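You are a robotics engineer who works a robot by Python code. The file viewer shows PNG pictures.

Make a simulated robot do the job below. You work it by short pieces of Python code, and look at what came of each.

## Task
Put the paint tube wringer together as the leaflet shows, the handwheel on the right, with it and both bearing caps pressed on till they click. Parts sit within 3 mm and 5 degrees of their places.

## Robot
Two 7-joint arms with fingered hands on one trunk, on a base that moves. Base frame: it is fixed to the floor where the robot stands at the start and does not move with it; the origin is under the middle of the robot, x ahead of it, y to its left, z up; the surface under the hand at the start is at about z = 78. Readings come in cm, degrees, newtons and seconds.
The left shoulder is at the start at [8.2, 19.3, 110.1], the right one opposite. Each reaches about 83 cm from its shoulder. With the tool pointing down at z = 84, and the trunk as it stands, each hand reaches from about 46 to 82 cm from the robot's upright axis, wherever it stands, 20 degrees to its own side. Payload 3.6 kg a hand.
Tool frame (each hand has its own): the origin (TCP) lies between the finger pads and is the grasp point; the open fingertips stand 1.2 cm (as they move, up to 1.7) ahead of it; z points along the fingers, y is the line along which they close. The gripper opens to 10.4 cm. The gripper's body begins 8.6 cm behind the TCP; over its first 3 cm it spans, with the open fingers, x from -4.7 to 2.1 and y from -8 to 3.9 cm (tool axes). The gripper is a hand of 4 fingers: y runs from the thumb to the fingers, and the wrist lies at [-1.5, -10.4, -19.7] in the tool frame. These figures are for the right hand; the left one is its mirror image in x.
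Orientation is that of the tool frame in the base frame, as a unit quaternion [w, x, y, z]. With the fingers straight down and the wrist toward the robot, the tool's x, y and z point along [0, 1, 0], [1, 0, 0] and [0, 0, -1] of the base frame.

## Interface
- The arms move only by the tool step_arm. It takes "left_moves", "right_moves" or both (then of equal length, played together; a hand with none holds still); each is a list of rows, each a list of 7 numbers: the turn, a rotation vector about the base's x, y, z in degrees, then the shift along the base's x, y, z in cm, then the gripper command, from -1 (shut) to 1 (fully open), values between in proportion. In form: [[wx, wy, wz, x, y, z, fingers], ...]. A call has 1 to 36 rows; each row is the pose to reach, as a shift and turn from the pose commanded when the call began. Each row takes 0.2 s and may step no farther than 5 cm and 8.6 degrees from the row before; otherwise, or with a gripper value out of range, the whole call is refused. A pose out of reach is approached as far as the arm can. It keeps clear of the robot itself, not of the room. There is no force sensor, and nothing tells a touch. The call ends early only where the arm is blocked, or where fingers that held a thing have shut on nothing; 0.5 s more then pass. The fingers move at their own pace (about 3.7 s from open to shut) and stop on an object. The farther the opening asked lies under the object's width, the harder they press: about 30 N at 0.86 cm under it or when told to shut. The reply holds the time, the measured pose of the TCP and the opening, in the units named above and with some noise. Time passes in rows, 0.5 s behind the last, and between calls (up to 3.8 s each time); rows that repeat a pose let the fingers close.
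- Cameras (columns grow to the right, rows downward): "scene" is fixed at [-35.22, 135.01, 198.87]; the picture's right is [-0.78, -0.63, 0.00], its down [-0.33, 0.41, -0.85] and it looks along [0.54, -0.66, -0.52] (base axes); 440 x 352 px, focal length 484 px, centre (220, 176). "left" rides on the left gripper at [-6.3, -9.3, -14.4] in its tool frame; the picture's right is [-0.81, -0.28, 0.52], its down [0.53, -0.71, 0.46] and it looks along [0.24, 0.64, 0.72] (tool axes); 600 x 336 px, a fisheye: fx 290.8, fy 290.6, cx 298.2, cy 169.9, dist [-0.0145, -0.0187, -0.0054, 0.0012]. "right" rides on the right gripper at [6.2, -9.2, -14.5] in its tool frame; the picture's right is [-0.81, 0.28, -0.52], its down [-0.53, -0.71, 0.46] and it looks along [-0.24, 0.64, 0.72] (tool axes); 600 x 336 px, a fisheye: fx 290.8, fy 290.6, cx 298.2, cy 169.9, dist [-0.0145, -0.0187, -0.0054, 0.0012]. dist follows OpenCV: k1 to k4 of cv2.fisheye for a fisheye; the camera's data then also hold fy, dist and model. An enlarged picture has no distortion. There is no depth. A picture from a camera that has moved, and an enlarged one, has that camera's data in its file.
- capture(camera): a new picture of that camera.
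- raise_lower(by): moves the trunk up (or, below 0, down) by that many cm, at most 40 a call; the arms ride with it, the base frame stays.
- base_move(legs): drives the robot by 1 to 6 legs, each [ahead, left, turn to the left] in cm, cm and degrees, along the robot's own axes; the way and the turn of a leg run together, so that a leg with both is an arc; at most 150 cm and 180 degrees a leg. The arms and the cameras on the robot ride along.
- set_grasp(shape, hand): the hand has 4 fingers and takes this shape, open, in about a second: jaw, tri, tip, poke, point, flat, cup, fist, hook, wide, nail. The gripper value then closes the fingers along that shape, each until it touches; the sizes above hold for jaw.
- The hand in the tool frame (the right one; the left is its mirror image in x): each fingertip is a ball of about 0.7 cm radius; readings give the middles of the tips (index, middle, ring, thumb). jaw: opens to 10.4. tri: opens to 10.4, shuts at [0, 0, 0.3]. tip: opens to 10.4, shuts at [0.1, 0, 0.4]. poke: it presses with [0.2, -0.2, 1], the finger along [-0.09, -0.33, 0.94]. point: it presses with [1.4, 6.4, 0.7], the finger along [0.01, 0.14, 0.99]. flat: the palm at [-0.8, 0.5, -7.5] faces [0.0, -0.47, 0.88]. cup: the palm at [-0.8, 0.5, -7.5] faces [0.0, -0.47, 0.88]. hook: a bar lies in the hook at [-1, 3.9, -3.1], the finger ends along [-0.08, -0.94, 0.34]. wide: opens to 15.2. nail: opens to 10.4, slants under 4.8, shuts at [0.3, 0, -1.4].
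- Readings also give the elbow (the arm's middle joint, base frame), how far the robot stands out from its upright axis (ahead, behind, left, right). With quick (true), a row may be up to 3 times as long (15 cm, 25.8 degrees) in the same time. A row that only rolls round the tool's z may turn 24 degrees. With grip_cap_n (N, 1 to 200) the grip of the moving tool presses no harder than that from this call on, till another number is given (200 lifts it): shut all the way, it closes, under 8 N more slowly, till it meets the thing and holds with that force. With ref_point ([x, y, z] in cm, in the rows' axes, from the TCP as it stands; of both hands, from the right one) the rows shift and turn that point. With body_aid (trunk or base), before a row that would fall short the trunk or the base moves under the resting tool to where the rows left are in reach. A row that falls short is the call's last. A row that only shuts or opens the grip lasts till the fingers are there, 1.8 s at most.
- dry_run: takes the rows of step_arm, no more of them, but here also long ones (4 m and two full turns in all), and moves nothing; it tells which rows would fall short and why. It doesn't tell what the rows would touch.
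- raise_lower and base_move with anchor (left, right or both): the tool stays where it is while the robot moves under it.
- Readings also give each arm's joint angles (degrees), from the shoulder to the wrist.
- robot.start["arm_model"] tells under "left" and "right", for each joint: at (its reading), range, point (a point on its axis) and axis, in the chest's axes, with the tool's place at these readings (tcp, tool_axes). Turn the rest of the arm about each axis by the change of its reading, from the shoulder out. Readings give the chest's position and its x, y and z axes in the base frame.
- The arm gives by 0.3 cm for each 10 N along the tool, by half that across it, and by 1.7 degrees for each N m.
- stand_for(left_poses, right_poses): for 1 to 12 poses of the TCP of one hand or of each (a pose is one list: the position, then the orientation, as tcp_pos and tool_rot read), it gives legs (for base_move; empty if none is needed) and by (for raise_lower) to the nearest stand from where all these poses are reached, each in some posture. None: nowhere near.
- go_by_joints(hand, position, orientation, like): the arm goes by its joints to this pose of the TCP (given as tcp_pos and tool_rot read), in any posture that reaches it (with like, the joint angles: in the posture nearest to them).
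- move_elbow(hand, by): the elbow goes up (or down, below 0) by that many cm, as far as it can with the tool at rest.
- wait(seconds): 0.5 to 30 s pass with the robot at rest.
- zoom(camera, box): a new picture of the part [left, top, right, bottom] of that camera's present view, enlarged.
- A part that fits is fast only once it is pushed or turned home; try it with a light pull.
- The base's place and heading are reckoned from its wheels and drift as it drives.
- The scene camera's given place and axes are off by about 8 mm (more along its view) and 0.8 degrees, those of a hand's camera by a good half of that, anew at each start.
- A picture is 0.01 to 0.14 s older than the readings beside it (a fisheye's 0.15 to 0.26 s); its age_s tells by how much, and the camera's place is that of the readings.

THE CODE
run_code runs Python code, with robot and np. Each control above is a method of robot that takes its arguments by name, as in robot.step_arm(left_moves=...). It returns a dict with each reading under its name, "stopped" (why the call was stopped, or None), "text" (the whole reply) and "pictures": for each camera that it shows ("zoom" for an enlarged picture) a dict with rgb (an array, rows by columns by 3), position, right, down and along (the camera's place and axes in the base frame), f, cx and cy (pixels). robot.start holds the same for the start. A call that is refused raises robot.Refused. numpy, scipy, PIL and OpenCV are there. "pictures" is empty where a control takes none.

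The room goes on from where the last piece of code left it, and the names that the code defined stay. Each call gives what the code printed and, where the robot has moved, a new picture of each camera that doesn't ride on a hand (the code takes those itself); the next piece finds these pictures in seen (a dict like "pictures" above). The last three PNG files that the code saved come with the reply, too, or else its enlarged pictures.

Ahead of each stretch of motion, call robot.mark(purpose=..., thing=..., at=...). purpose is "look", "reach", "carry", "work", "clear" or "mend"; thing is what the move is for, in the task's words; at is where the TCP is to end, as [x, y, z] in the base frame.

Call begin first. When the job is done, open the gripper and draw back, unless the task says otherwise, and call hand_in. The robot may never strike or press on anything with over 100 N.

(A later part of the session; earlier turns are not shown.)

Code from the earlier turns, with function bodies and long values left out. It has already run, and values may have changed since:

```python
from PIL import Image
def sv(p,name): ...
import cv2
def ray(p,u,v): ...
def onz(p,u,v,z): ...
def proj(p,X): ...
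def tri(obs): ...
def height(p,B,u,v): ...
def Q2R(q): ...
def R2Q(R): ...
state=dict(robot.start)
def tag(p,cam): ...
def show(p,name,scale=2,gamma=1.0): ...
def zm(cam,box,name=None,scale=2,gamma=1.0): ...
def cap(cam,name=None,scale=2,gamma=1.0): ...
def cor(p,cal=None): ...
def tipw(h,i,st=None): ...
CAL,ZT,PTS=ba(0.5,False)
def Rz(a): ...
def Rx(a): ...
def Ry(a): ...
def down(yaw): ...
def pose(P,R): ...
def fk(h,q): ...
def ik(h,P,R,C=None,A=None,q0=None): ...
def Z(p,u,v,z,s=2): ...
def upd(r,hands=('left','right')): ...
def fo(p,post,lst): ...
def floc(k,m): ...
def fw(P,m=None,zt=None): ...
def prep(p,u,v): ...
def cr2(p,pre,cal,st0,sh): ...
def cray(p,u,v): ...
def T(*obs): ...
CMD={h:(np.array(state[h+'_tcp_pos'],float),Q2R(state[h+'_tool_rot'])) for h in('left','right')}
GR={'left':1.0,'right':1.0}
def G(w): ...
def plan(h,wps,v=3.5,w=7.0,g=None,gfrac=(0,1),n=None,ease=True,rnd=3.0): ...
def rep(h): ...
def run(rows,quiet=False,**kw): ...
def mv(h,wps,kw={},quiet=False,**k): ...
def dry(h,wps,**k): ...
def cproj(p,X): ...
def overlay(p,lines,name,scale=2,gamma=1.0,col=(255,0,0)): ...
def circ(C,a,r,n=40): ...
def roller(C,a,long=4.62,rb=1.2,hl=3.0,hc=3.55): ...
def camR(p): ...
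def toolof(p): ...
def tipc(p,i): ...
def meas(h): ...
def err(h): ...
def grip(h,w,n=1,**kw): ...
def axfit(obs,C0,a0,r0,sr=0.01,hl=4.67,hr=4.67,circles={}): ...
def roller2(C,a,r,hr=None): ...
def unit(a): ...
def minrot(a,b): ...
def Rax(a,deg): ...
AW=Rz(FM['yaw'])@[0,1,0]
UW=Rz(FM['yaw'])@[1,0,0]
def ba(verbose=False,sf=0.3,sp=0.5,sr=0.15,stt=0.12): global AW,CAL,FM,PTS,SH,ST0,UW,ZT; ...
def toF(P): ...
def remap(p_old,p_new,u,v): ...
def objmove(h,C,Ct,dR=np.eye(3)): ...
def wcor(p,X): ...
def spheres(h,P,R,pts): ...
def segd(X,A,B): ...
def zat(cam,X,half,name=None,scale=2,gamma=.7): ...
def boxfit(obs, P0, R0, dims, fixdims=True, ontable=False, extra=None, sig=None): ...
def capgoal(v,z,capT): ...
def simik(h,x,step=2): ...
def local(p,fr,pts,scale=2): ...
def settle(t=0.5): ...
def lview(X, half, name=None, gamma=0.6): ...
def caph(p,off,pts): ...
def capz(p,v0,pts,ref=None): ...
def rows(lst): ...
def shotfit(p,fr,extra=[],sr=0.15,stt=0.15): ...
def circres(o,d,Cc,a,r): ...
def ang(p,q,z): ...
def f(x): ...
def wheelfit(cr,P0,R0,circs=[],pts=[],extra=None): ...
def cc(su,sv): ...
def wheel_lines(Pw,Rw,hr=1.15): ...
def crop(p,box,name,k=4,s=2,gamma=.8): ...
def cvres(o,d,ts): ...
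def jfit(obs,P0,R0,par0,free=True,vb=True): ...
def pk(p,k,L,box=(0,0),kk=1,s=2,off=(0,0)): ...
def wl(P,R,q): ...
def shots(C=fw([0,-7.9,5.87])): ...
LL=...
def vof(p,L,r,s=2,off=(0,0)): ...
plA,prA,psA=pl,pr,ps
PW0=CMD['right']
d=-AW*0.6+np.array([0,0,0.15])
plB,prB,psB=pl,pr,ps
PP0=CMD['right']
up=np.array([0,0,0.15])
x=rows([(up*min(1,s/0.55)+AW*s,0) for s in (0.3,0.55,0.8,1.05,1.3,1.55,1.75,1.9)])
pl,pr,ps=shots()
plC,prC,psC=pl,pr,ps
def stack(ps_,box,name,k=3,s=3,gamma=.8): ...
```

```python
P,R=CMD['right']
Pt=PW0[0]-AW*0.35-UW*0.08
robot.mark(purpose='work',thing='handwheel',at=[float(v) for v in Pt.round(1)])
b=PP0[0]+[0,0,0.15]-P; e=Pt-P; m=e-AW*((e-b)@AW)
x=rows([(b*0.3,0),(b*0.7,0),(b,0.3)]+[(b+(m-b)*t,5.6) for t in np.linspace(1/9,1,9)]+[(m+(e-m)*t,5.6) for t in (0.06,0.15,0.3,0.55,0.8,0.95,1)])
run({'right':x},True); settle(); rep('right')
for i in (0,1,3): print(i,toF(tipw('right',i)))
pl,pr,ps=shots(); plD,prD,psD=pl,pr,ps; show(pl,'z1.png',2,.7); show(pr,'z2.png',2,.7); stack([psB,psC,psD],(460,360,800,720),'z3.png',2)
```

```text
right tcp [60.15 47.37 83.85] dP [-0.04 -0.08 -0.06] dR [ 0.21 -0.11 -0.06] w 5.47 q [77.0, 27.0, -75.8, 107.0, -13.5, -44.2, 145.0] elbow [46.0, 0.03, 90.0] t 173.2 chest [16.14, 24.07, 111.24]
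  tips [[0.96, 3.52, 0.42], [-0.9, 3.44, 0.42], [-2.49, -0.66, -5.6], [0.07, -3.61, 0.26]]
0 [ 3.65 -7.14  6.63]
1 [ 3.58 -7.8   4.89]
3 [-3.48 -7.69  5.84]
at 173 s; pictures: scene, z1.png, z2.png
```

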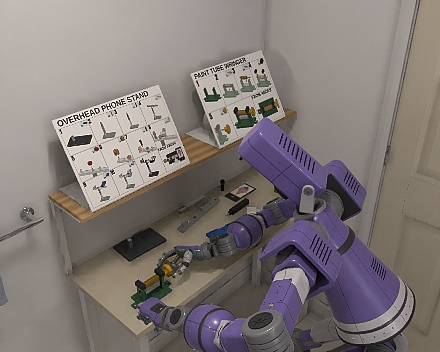

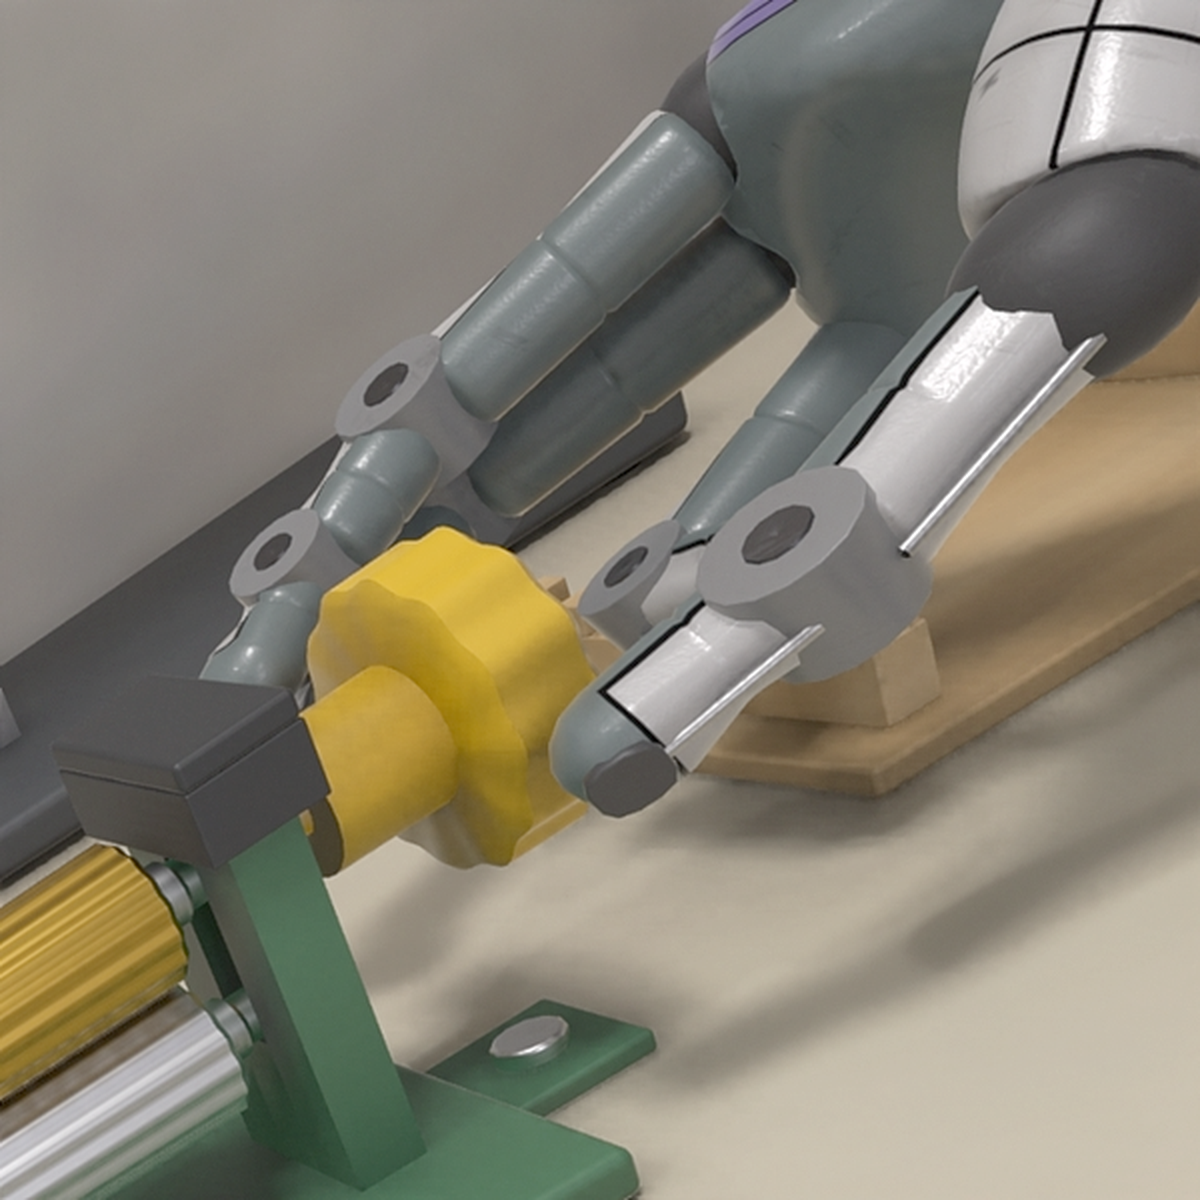

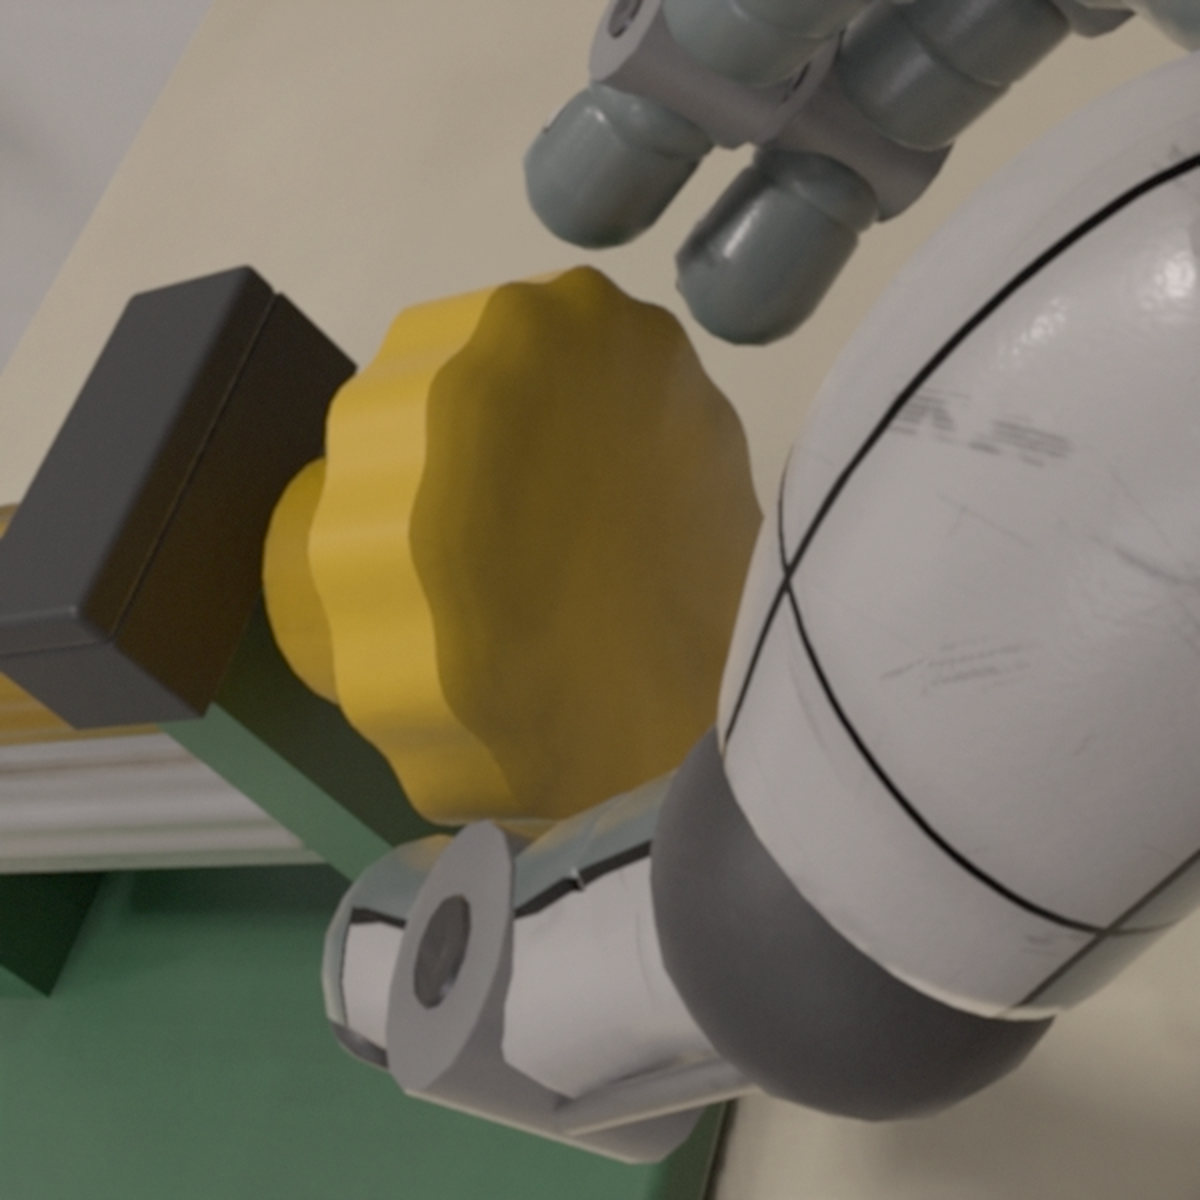

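```python
grip('right',0,1,grip_cap_n=2,quiet=True); rep('right')
plE,prE,psE=shots()
if state['right_gripper_width']<4.7:
    run({'right':rows([(-AW*s,0) for s in (0.12,0.26,0.4)])},True); rep('right')
    plF,prF,psF=shots()
    stack([psC,psD,psE,psF],(420,360,800,800),'z3.png',1)
    stack([plE,plF],(80,480,680,1080),'z1.png',1,2)
    stack([prE,prF],(150,100,900,1000),'z2.png',1,2)
```

```text
right tcp [60.19 47.34 83.84] dP [-0.   -0.11 -0.07] dR [ 0.21 -0.11 -0.06] w 3.84 q [77.0, 27.0, -75.8, 107.0, -13.5, -44.2, 145.0] elbow [46.0, 0.03, 90.0] t 174.7 chest [16.15, 24.07, 111.24]
  tips [[0.94, 2.4, 0.35], [-0.88, 2.27, 0.42], [-2.45, -0.74, -5.78], [-0.05, -3.25, 0.22]]
right tcp [60.28 47.06 83.77] dP [ 0.11  0.01 -0.14] dR [ 0.26  0.06 -0.04] w 3.84 q [76.7, 27.5, -75.6, 107.3, -13.5, -43.9, 145.0] elbow [45.72, -0.31, 89.97] t 175.8 chest [16.14, 24.08, 111.24]
  tips [[0.9, 2.42, 0.48], [-0.88, 2.27, 0.42], [-2.53, -0.54, -5.91], [0.13, -3.16, 0.34]]
at 176 s; pictures: scene, z3.png, z1.png, z2.png
```

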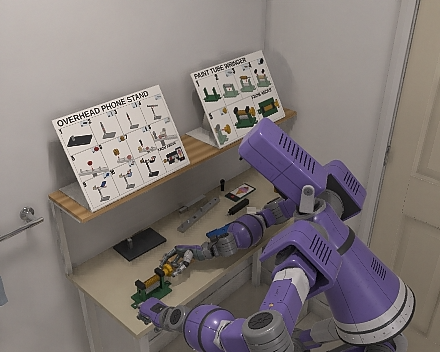

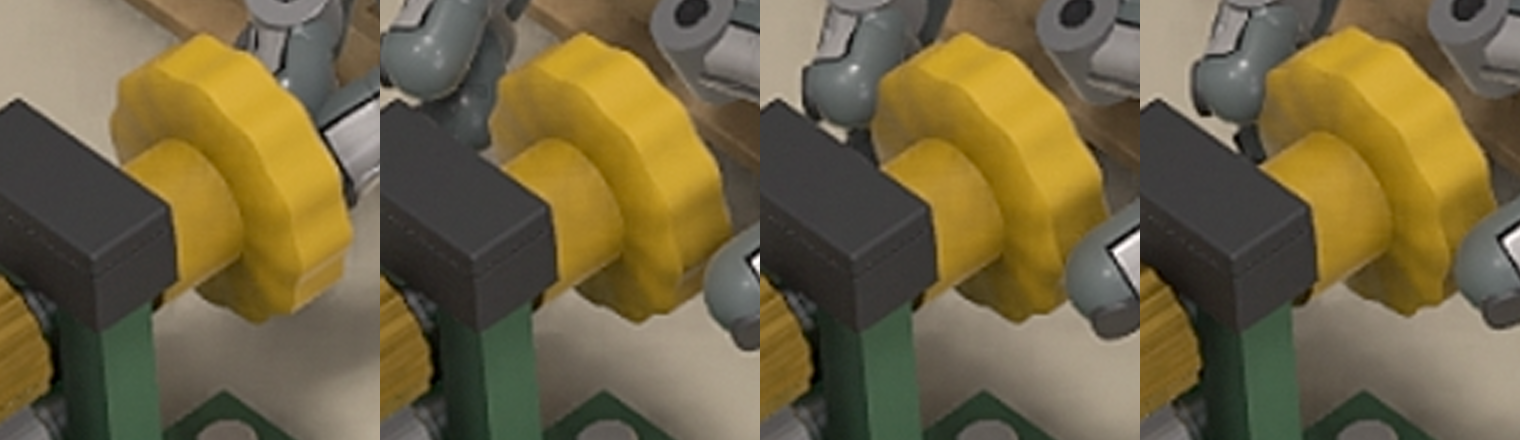

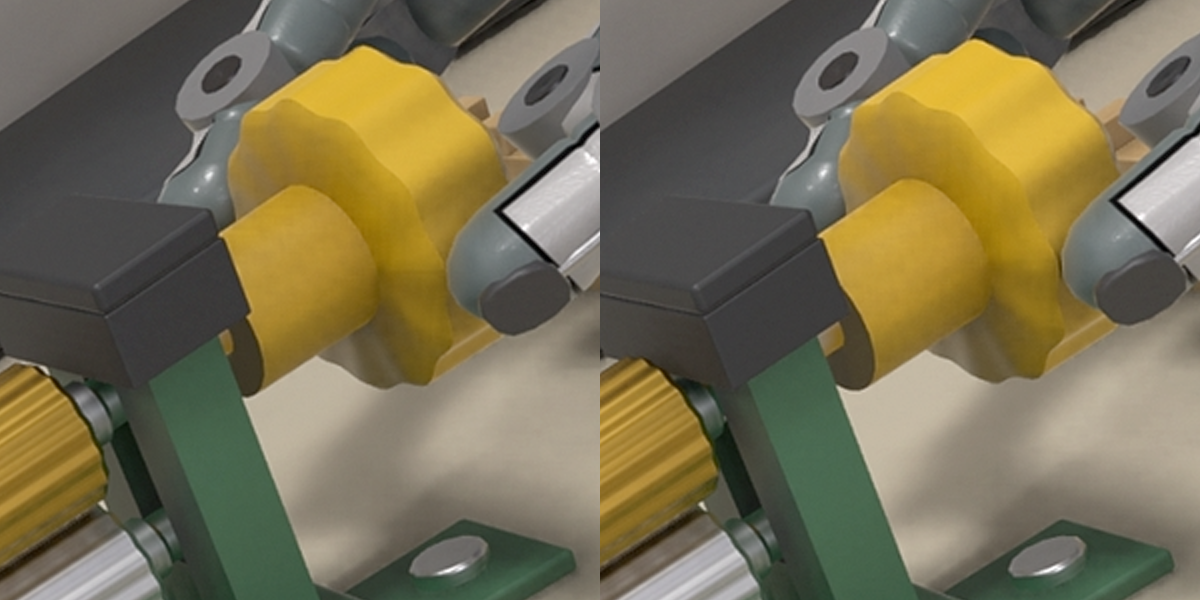

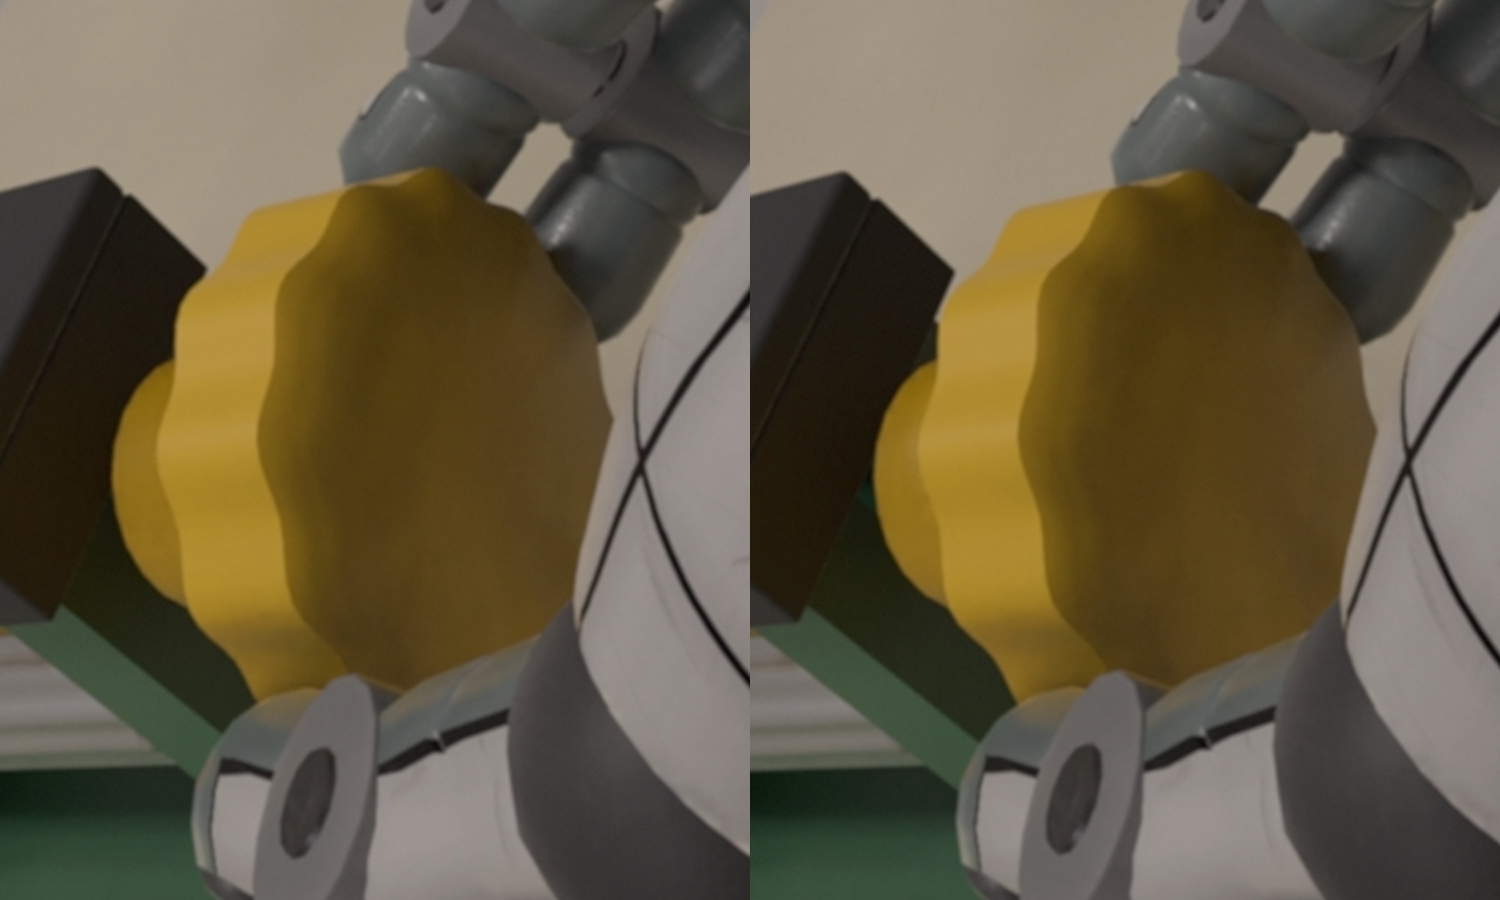

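```python
def shift(pa,pb,box,s=2,k=4,m=24):
    l,t,r_,b=box; f=lambda p: cv2.resize(p['rgb'].astype(np.float32),None,fx=s*k,fy=s*k,interpolation=cv2.INTER_CUBIC)
    A=f(pa)[t*k:b*k,l*k:r_*k]; B=f(pb)[(t-m)*k:(b+m)*k,(l-m)*k:(r_+m)*k]
    res=cv2.matchTemplate(B,A,cv2.TM_CCOEFF_NORMED); _,mx,_,loc=cv2.minMaxLoc(res); return (np.array(loc)/k-m).tolist(),round(mx,3)
for nm,box in [('screw',(480,1000,660,1100)),('cap',(60,740,220,830)),('roller end',(165,935,190,990)),('roller top',(100,835,150,870)),('hub face',(335,830,385,885)),('hub root',(350,655,460,760)),('rim',(440,830,530,875))]:
    print(nm,shift(plE,plF,box))
for nm,box in [('cap',(380,470,520,640)),('roller top',(370,618,420,650)),('roller end',(440,700,474,750)),('root',(575,490,670,600)),('rim',(640,650,700,690))]:
    print('scene',nm,shift(psE,psF,box,3))
stack([plE,plF],(90,780,400,1040),'z1.png',3,2); stack([psE,psF],(0,600,500,1000),'z2.png',2,3)
```

```text
screw ([-1.5, 0.0], 0.981)
cap ([-1.0, 0.5], 0.967)
roller end ([-0.5, 0.75], 0.8)
roller top ([10.5, -8.0], 0.725)
hub face ([10.75, -6.5], 0.998)
hub root ([11.5, -6.5], 0.985)
rim ([10.75, -6.25], 0.993)
scene cap ([0.0, -1.0], 0.798)
scene roller top ([1.5, -3.25], 0.89)
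scene roller end ([8.75, -6.75], 0.968)
scene root ([0.0, -1.0], 0.917)
scene rim ([8.5, -6.75], 0.988)
at 176 s; pictures: z1.png, z2.png
```

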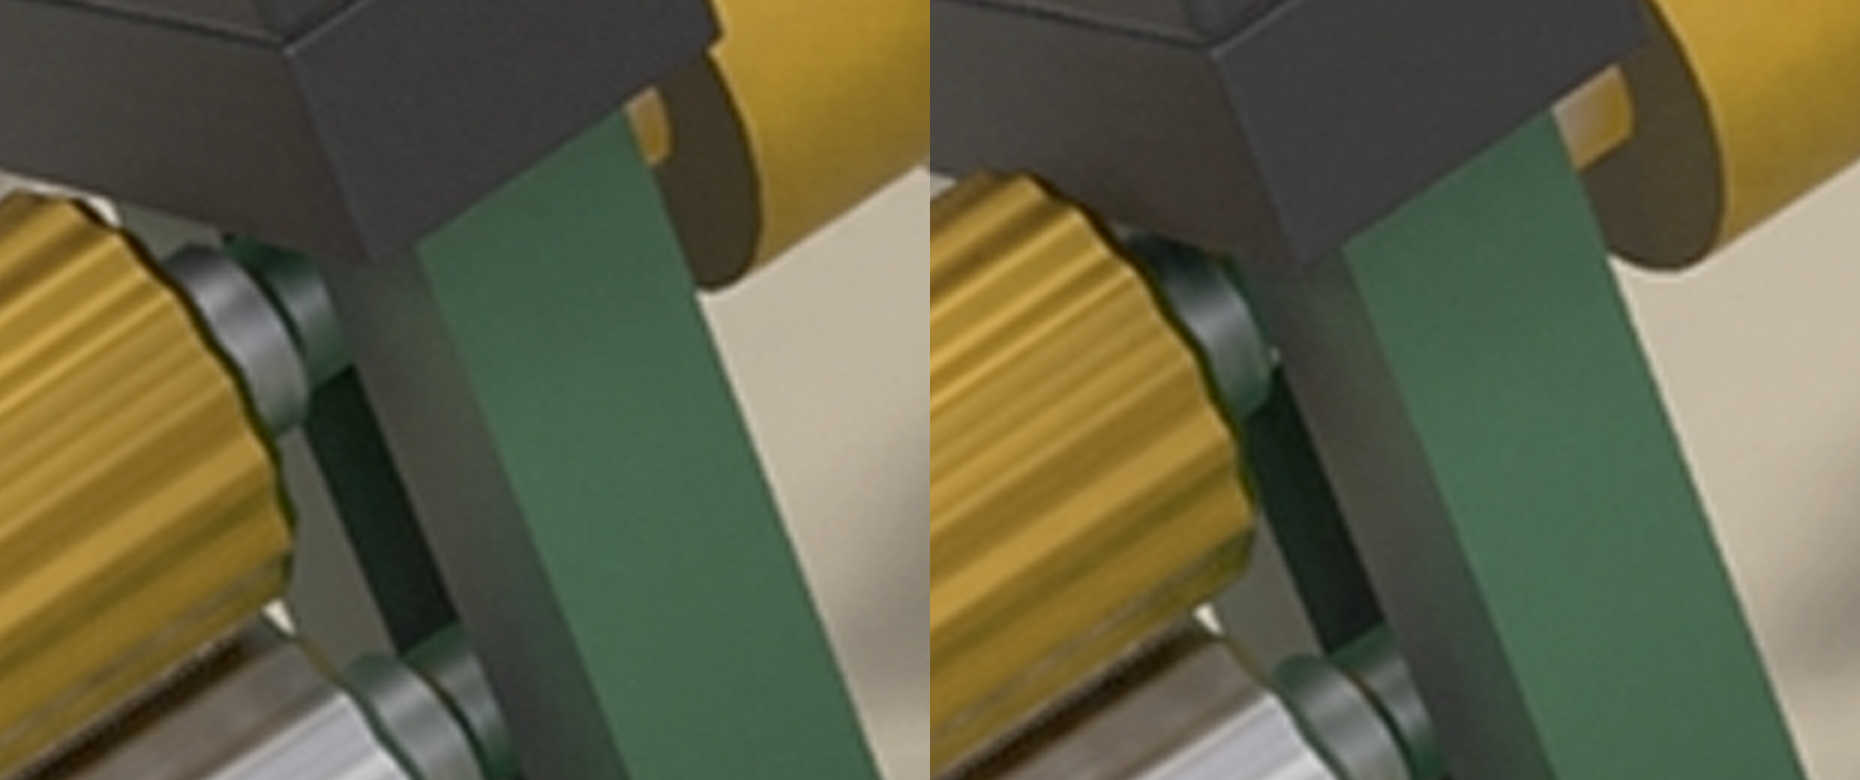

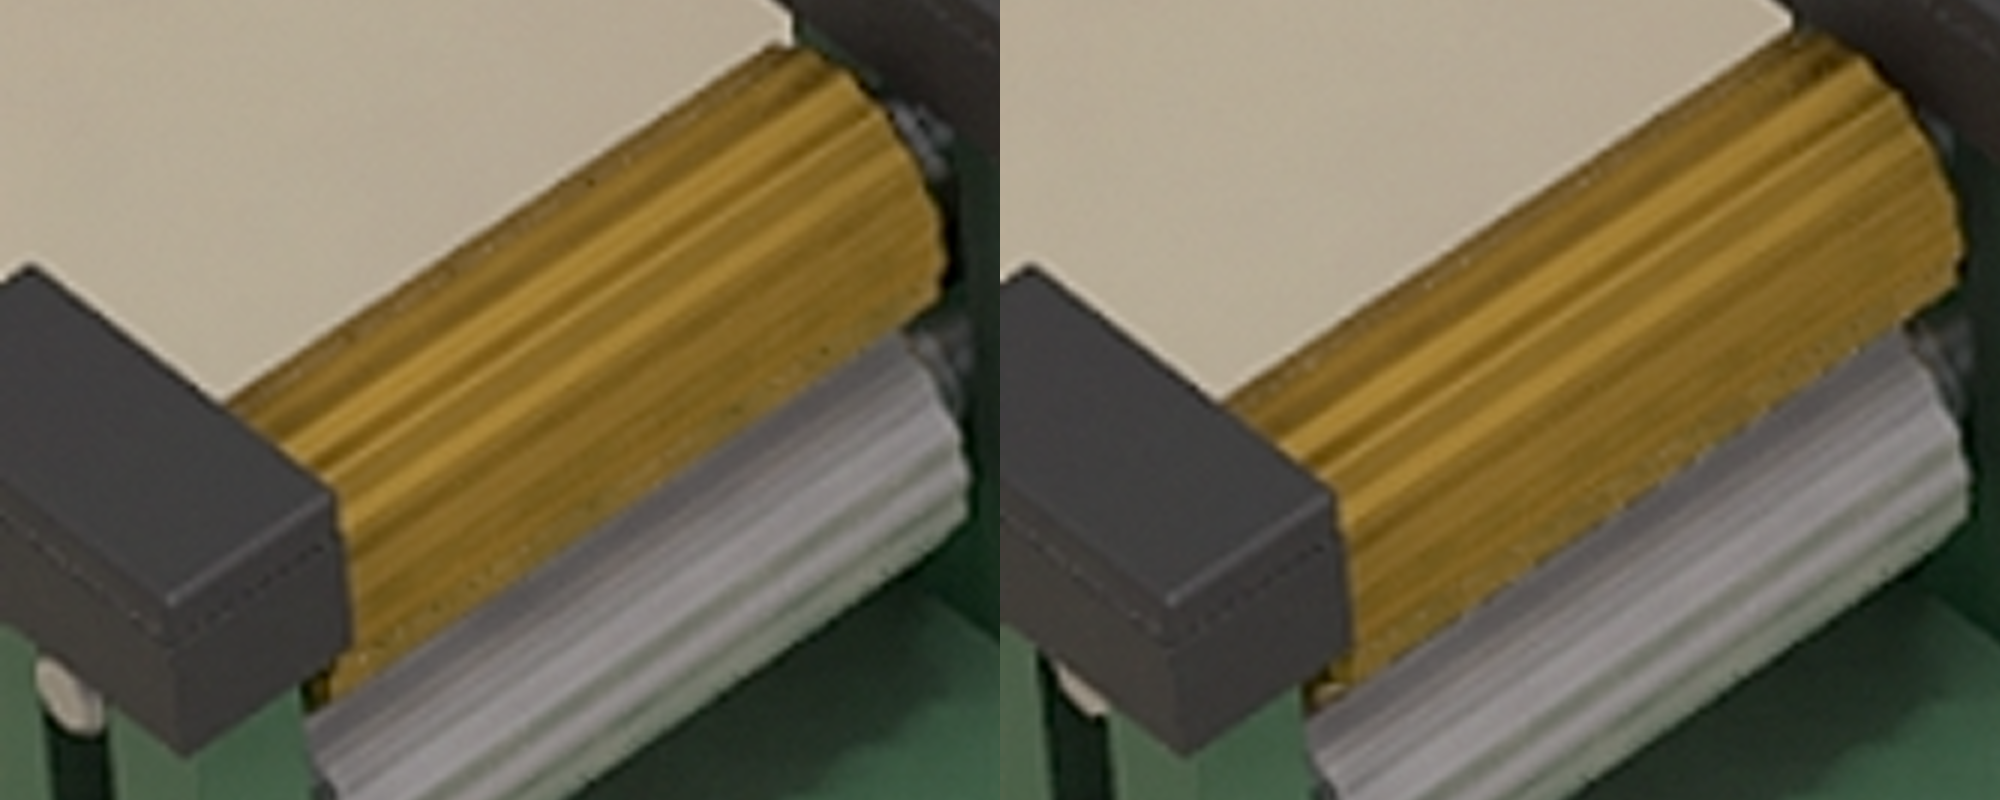

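```python
P,R=CMD['right']
Pe=P-AW*9+np.array([-9,0,9.0])
robot.mark(purpose='clear',thing='handwheel',at=[float(v) for v in Pe.round(1)])
x0=rows([(AW*0.15,0),(AW*0.28,0),(AW*0.28,6.5)])
sv=(CMD['right'],GR['right']); CMD['right']=(P+AW*0.28,R); GR['right']=G(6.5)
x1=plan('right',[(P-AW*3.6+[0,0,0.9],R),(Pe,R)],v=2.5,rnd=1.2); x1[:,3:6]+=AW*0.28
CMD['right'],GR['right']=sv
x=np.r_[x0,x1]; t=robot.dry_run(right_moves=x.tolist())['text']; print(t); print(x[:,3:6])
if t.startswith('every'):
    run({'right':x}); settle()
    C=fw([0,-1.5,4.5])
    plG=zat('left',C,80,'z1.png'); prG=zat('right',C,75,'z2.png'); psG=zat('scene',C,32,'z3.png',3)
```

```text
every row is in reach
right fingertips at the last pose, as now bent (base frame): [[53.1, 38.7, 93.5], [53.0, 37.9, 91.9], [49.8, 31.6, 92.6], [47.5, 38.4, 92.8]]
[[ 0.01  0.15  0.  ]
 [ 0.02  0.28  0.  ]
 [ 0.02  0.28  0.  ]
 [-0.03 -0.52  0.19]
 [-0.13 -2.12  0.56]
 [-1.   -4.05  1.58]
 [-2.7  -5.04  3.07]
 [-4.41 -6.02  4.55]
 [-6.12 -7.01  6.03]
 [-7.82 -8.    7.52]
 [-8.96 -8.66  8.51]
 [-9.53 -8.98  9.  ]]
right tcp [50.62 37.78 92.88] dP [-0.02 -0.29 -0.03] dR [ 0.21 -0.11 -0.06] w 6.59 q [75.5, 43.8, -73.7, 143.8, -8.0, -64.3, 141.5] elbow [44.7, -8.55, 92.67] t 179.5 chest [16.25, 24.15, 111.1]
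  tips [[0.95, 3.87, 0.42], [-0.84, 3.83, 0.38], [-2.52, -0.65, -5.58], [-0.03, -4.14, 0.36]]
at 180 s; pictures: scene, z1.png, z2.png, z3.png
```

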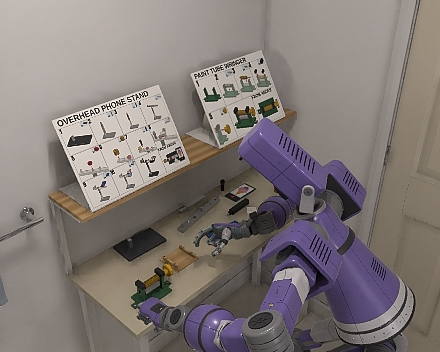

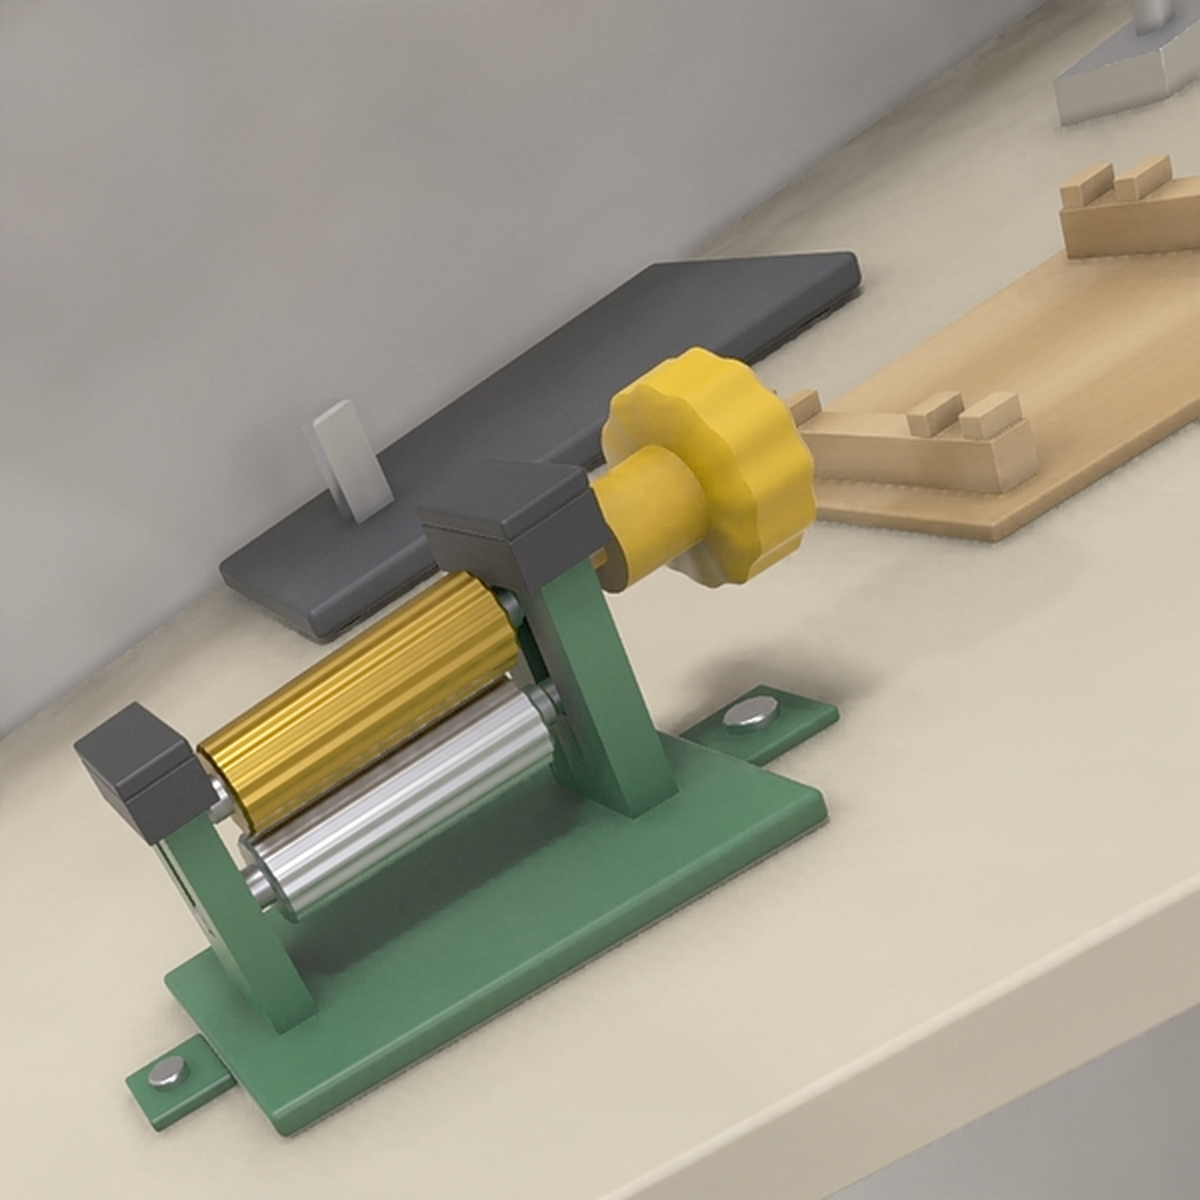

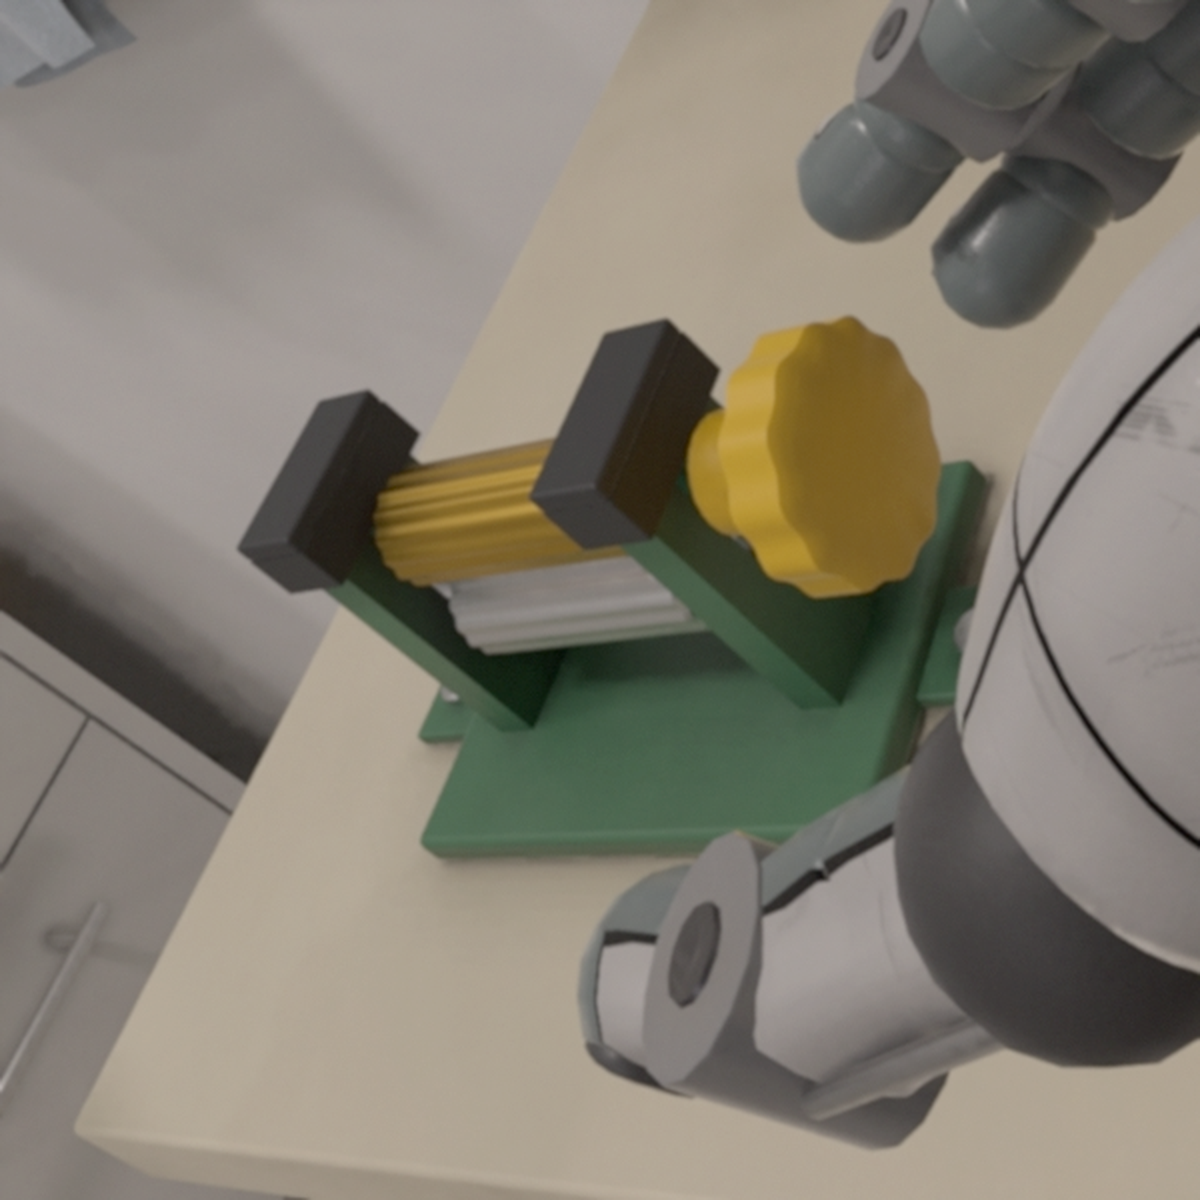

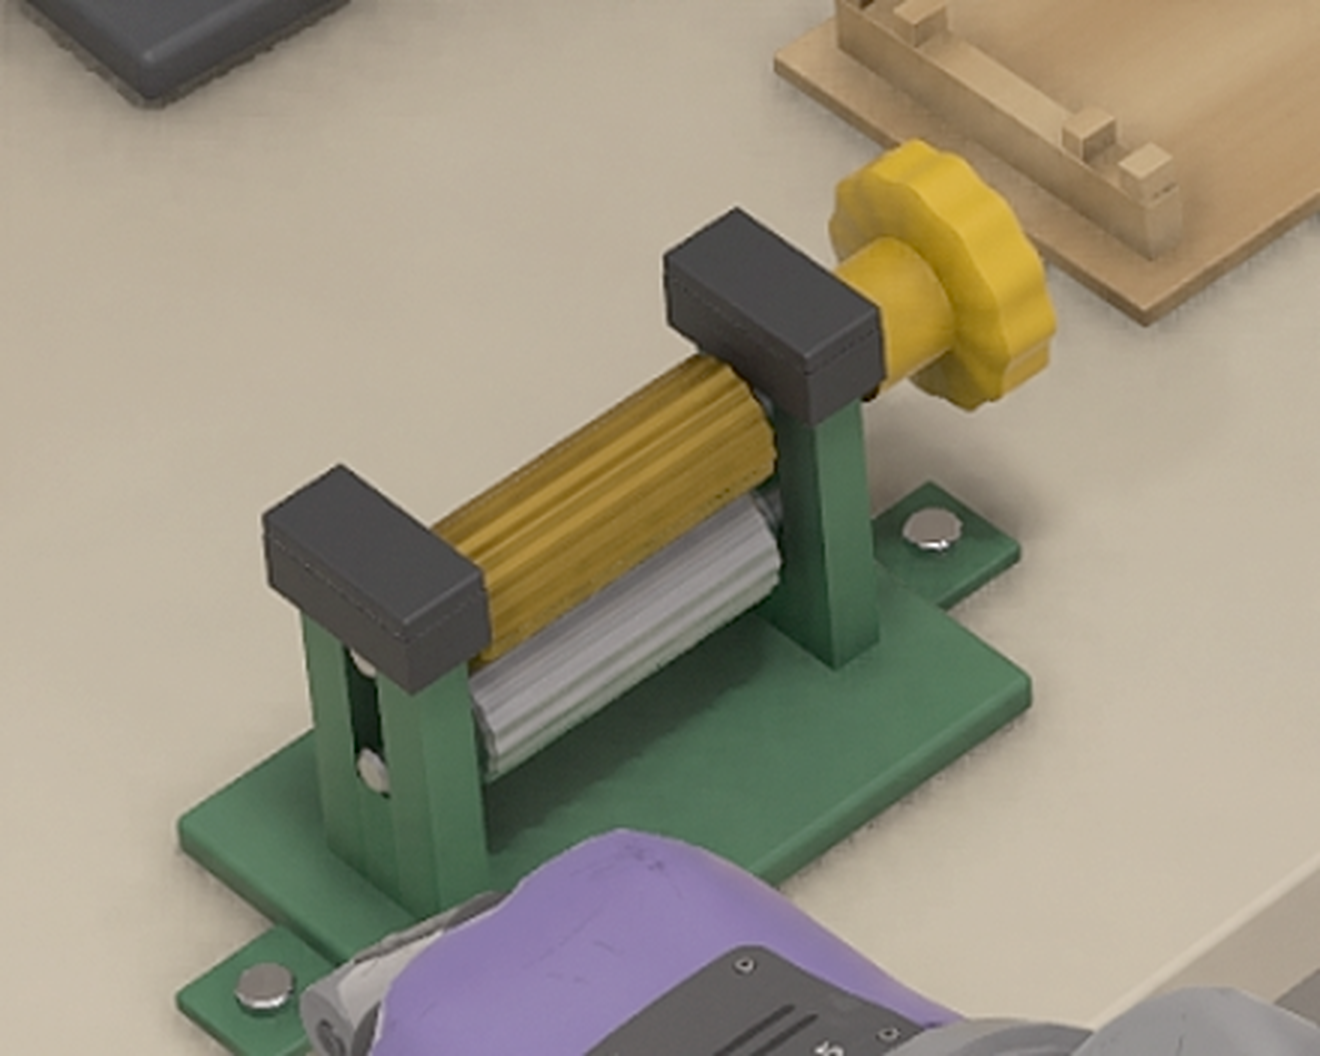

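```python
plH,prH,psH=shots()
for nm,box in [('screw',(610,770,700,830)),('roller end',(440,700,474,750)),('rim',(640,650,700,690))]:
    print('scene',nm,shift(psE,psH,box,3),shift(psC,psH,box,3))
pz=zat('left',fw([0,0,4.5]),52,'z1.png')
zm('scene',[100,150,320,326],'z2.png',3,.8)
zm('scene',[185,45,300,150],'z3.png',3,.8)
```

```text
scene screw ([0.0, -0.25], 0.984) ([0.0, -0.25], 0.988)
scene roller end ([8.0, -7.5], 0.949) ([8.25, -8.25], 0.958)
scene rim ([8.25, -7.25], 0.986) ([8.25, -8.25], 0.865)
at 180 s; pictures: z1.png, z2.png, z3.png
```

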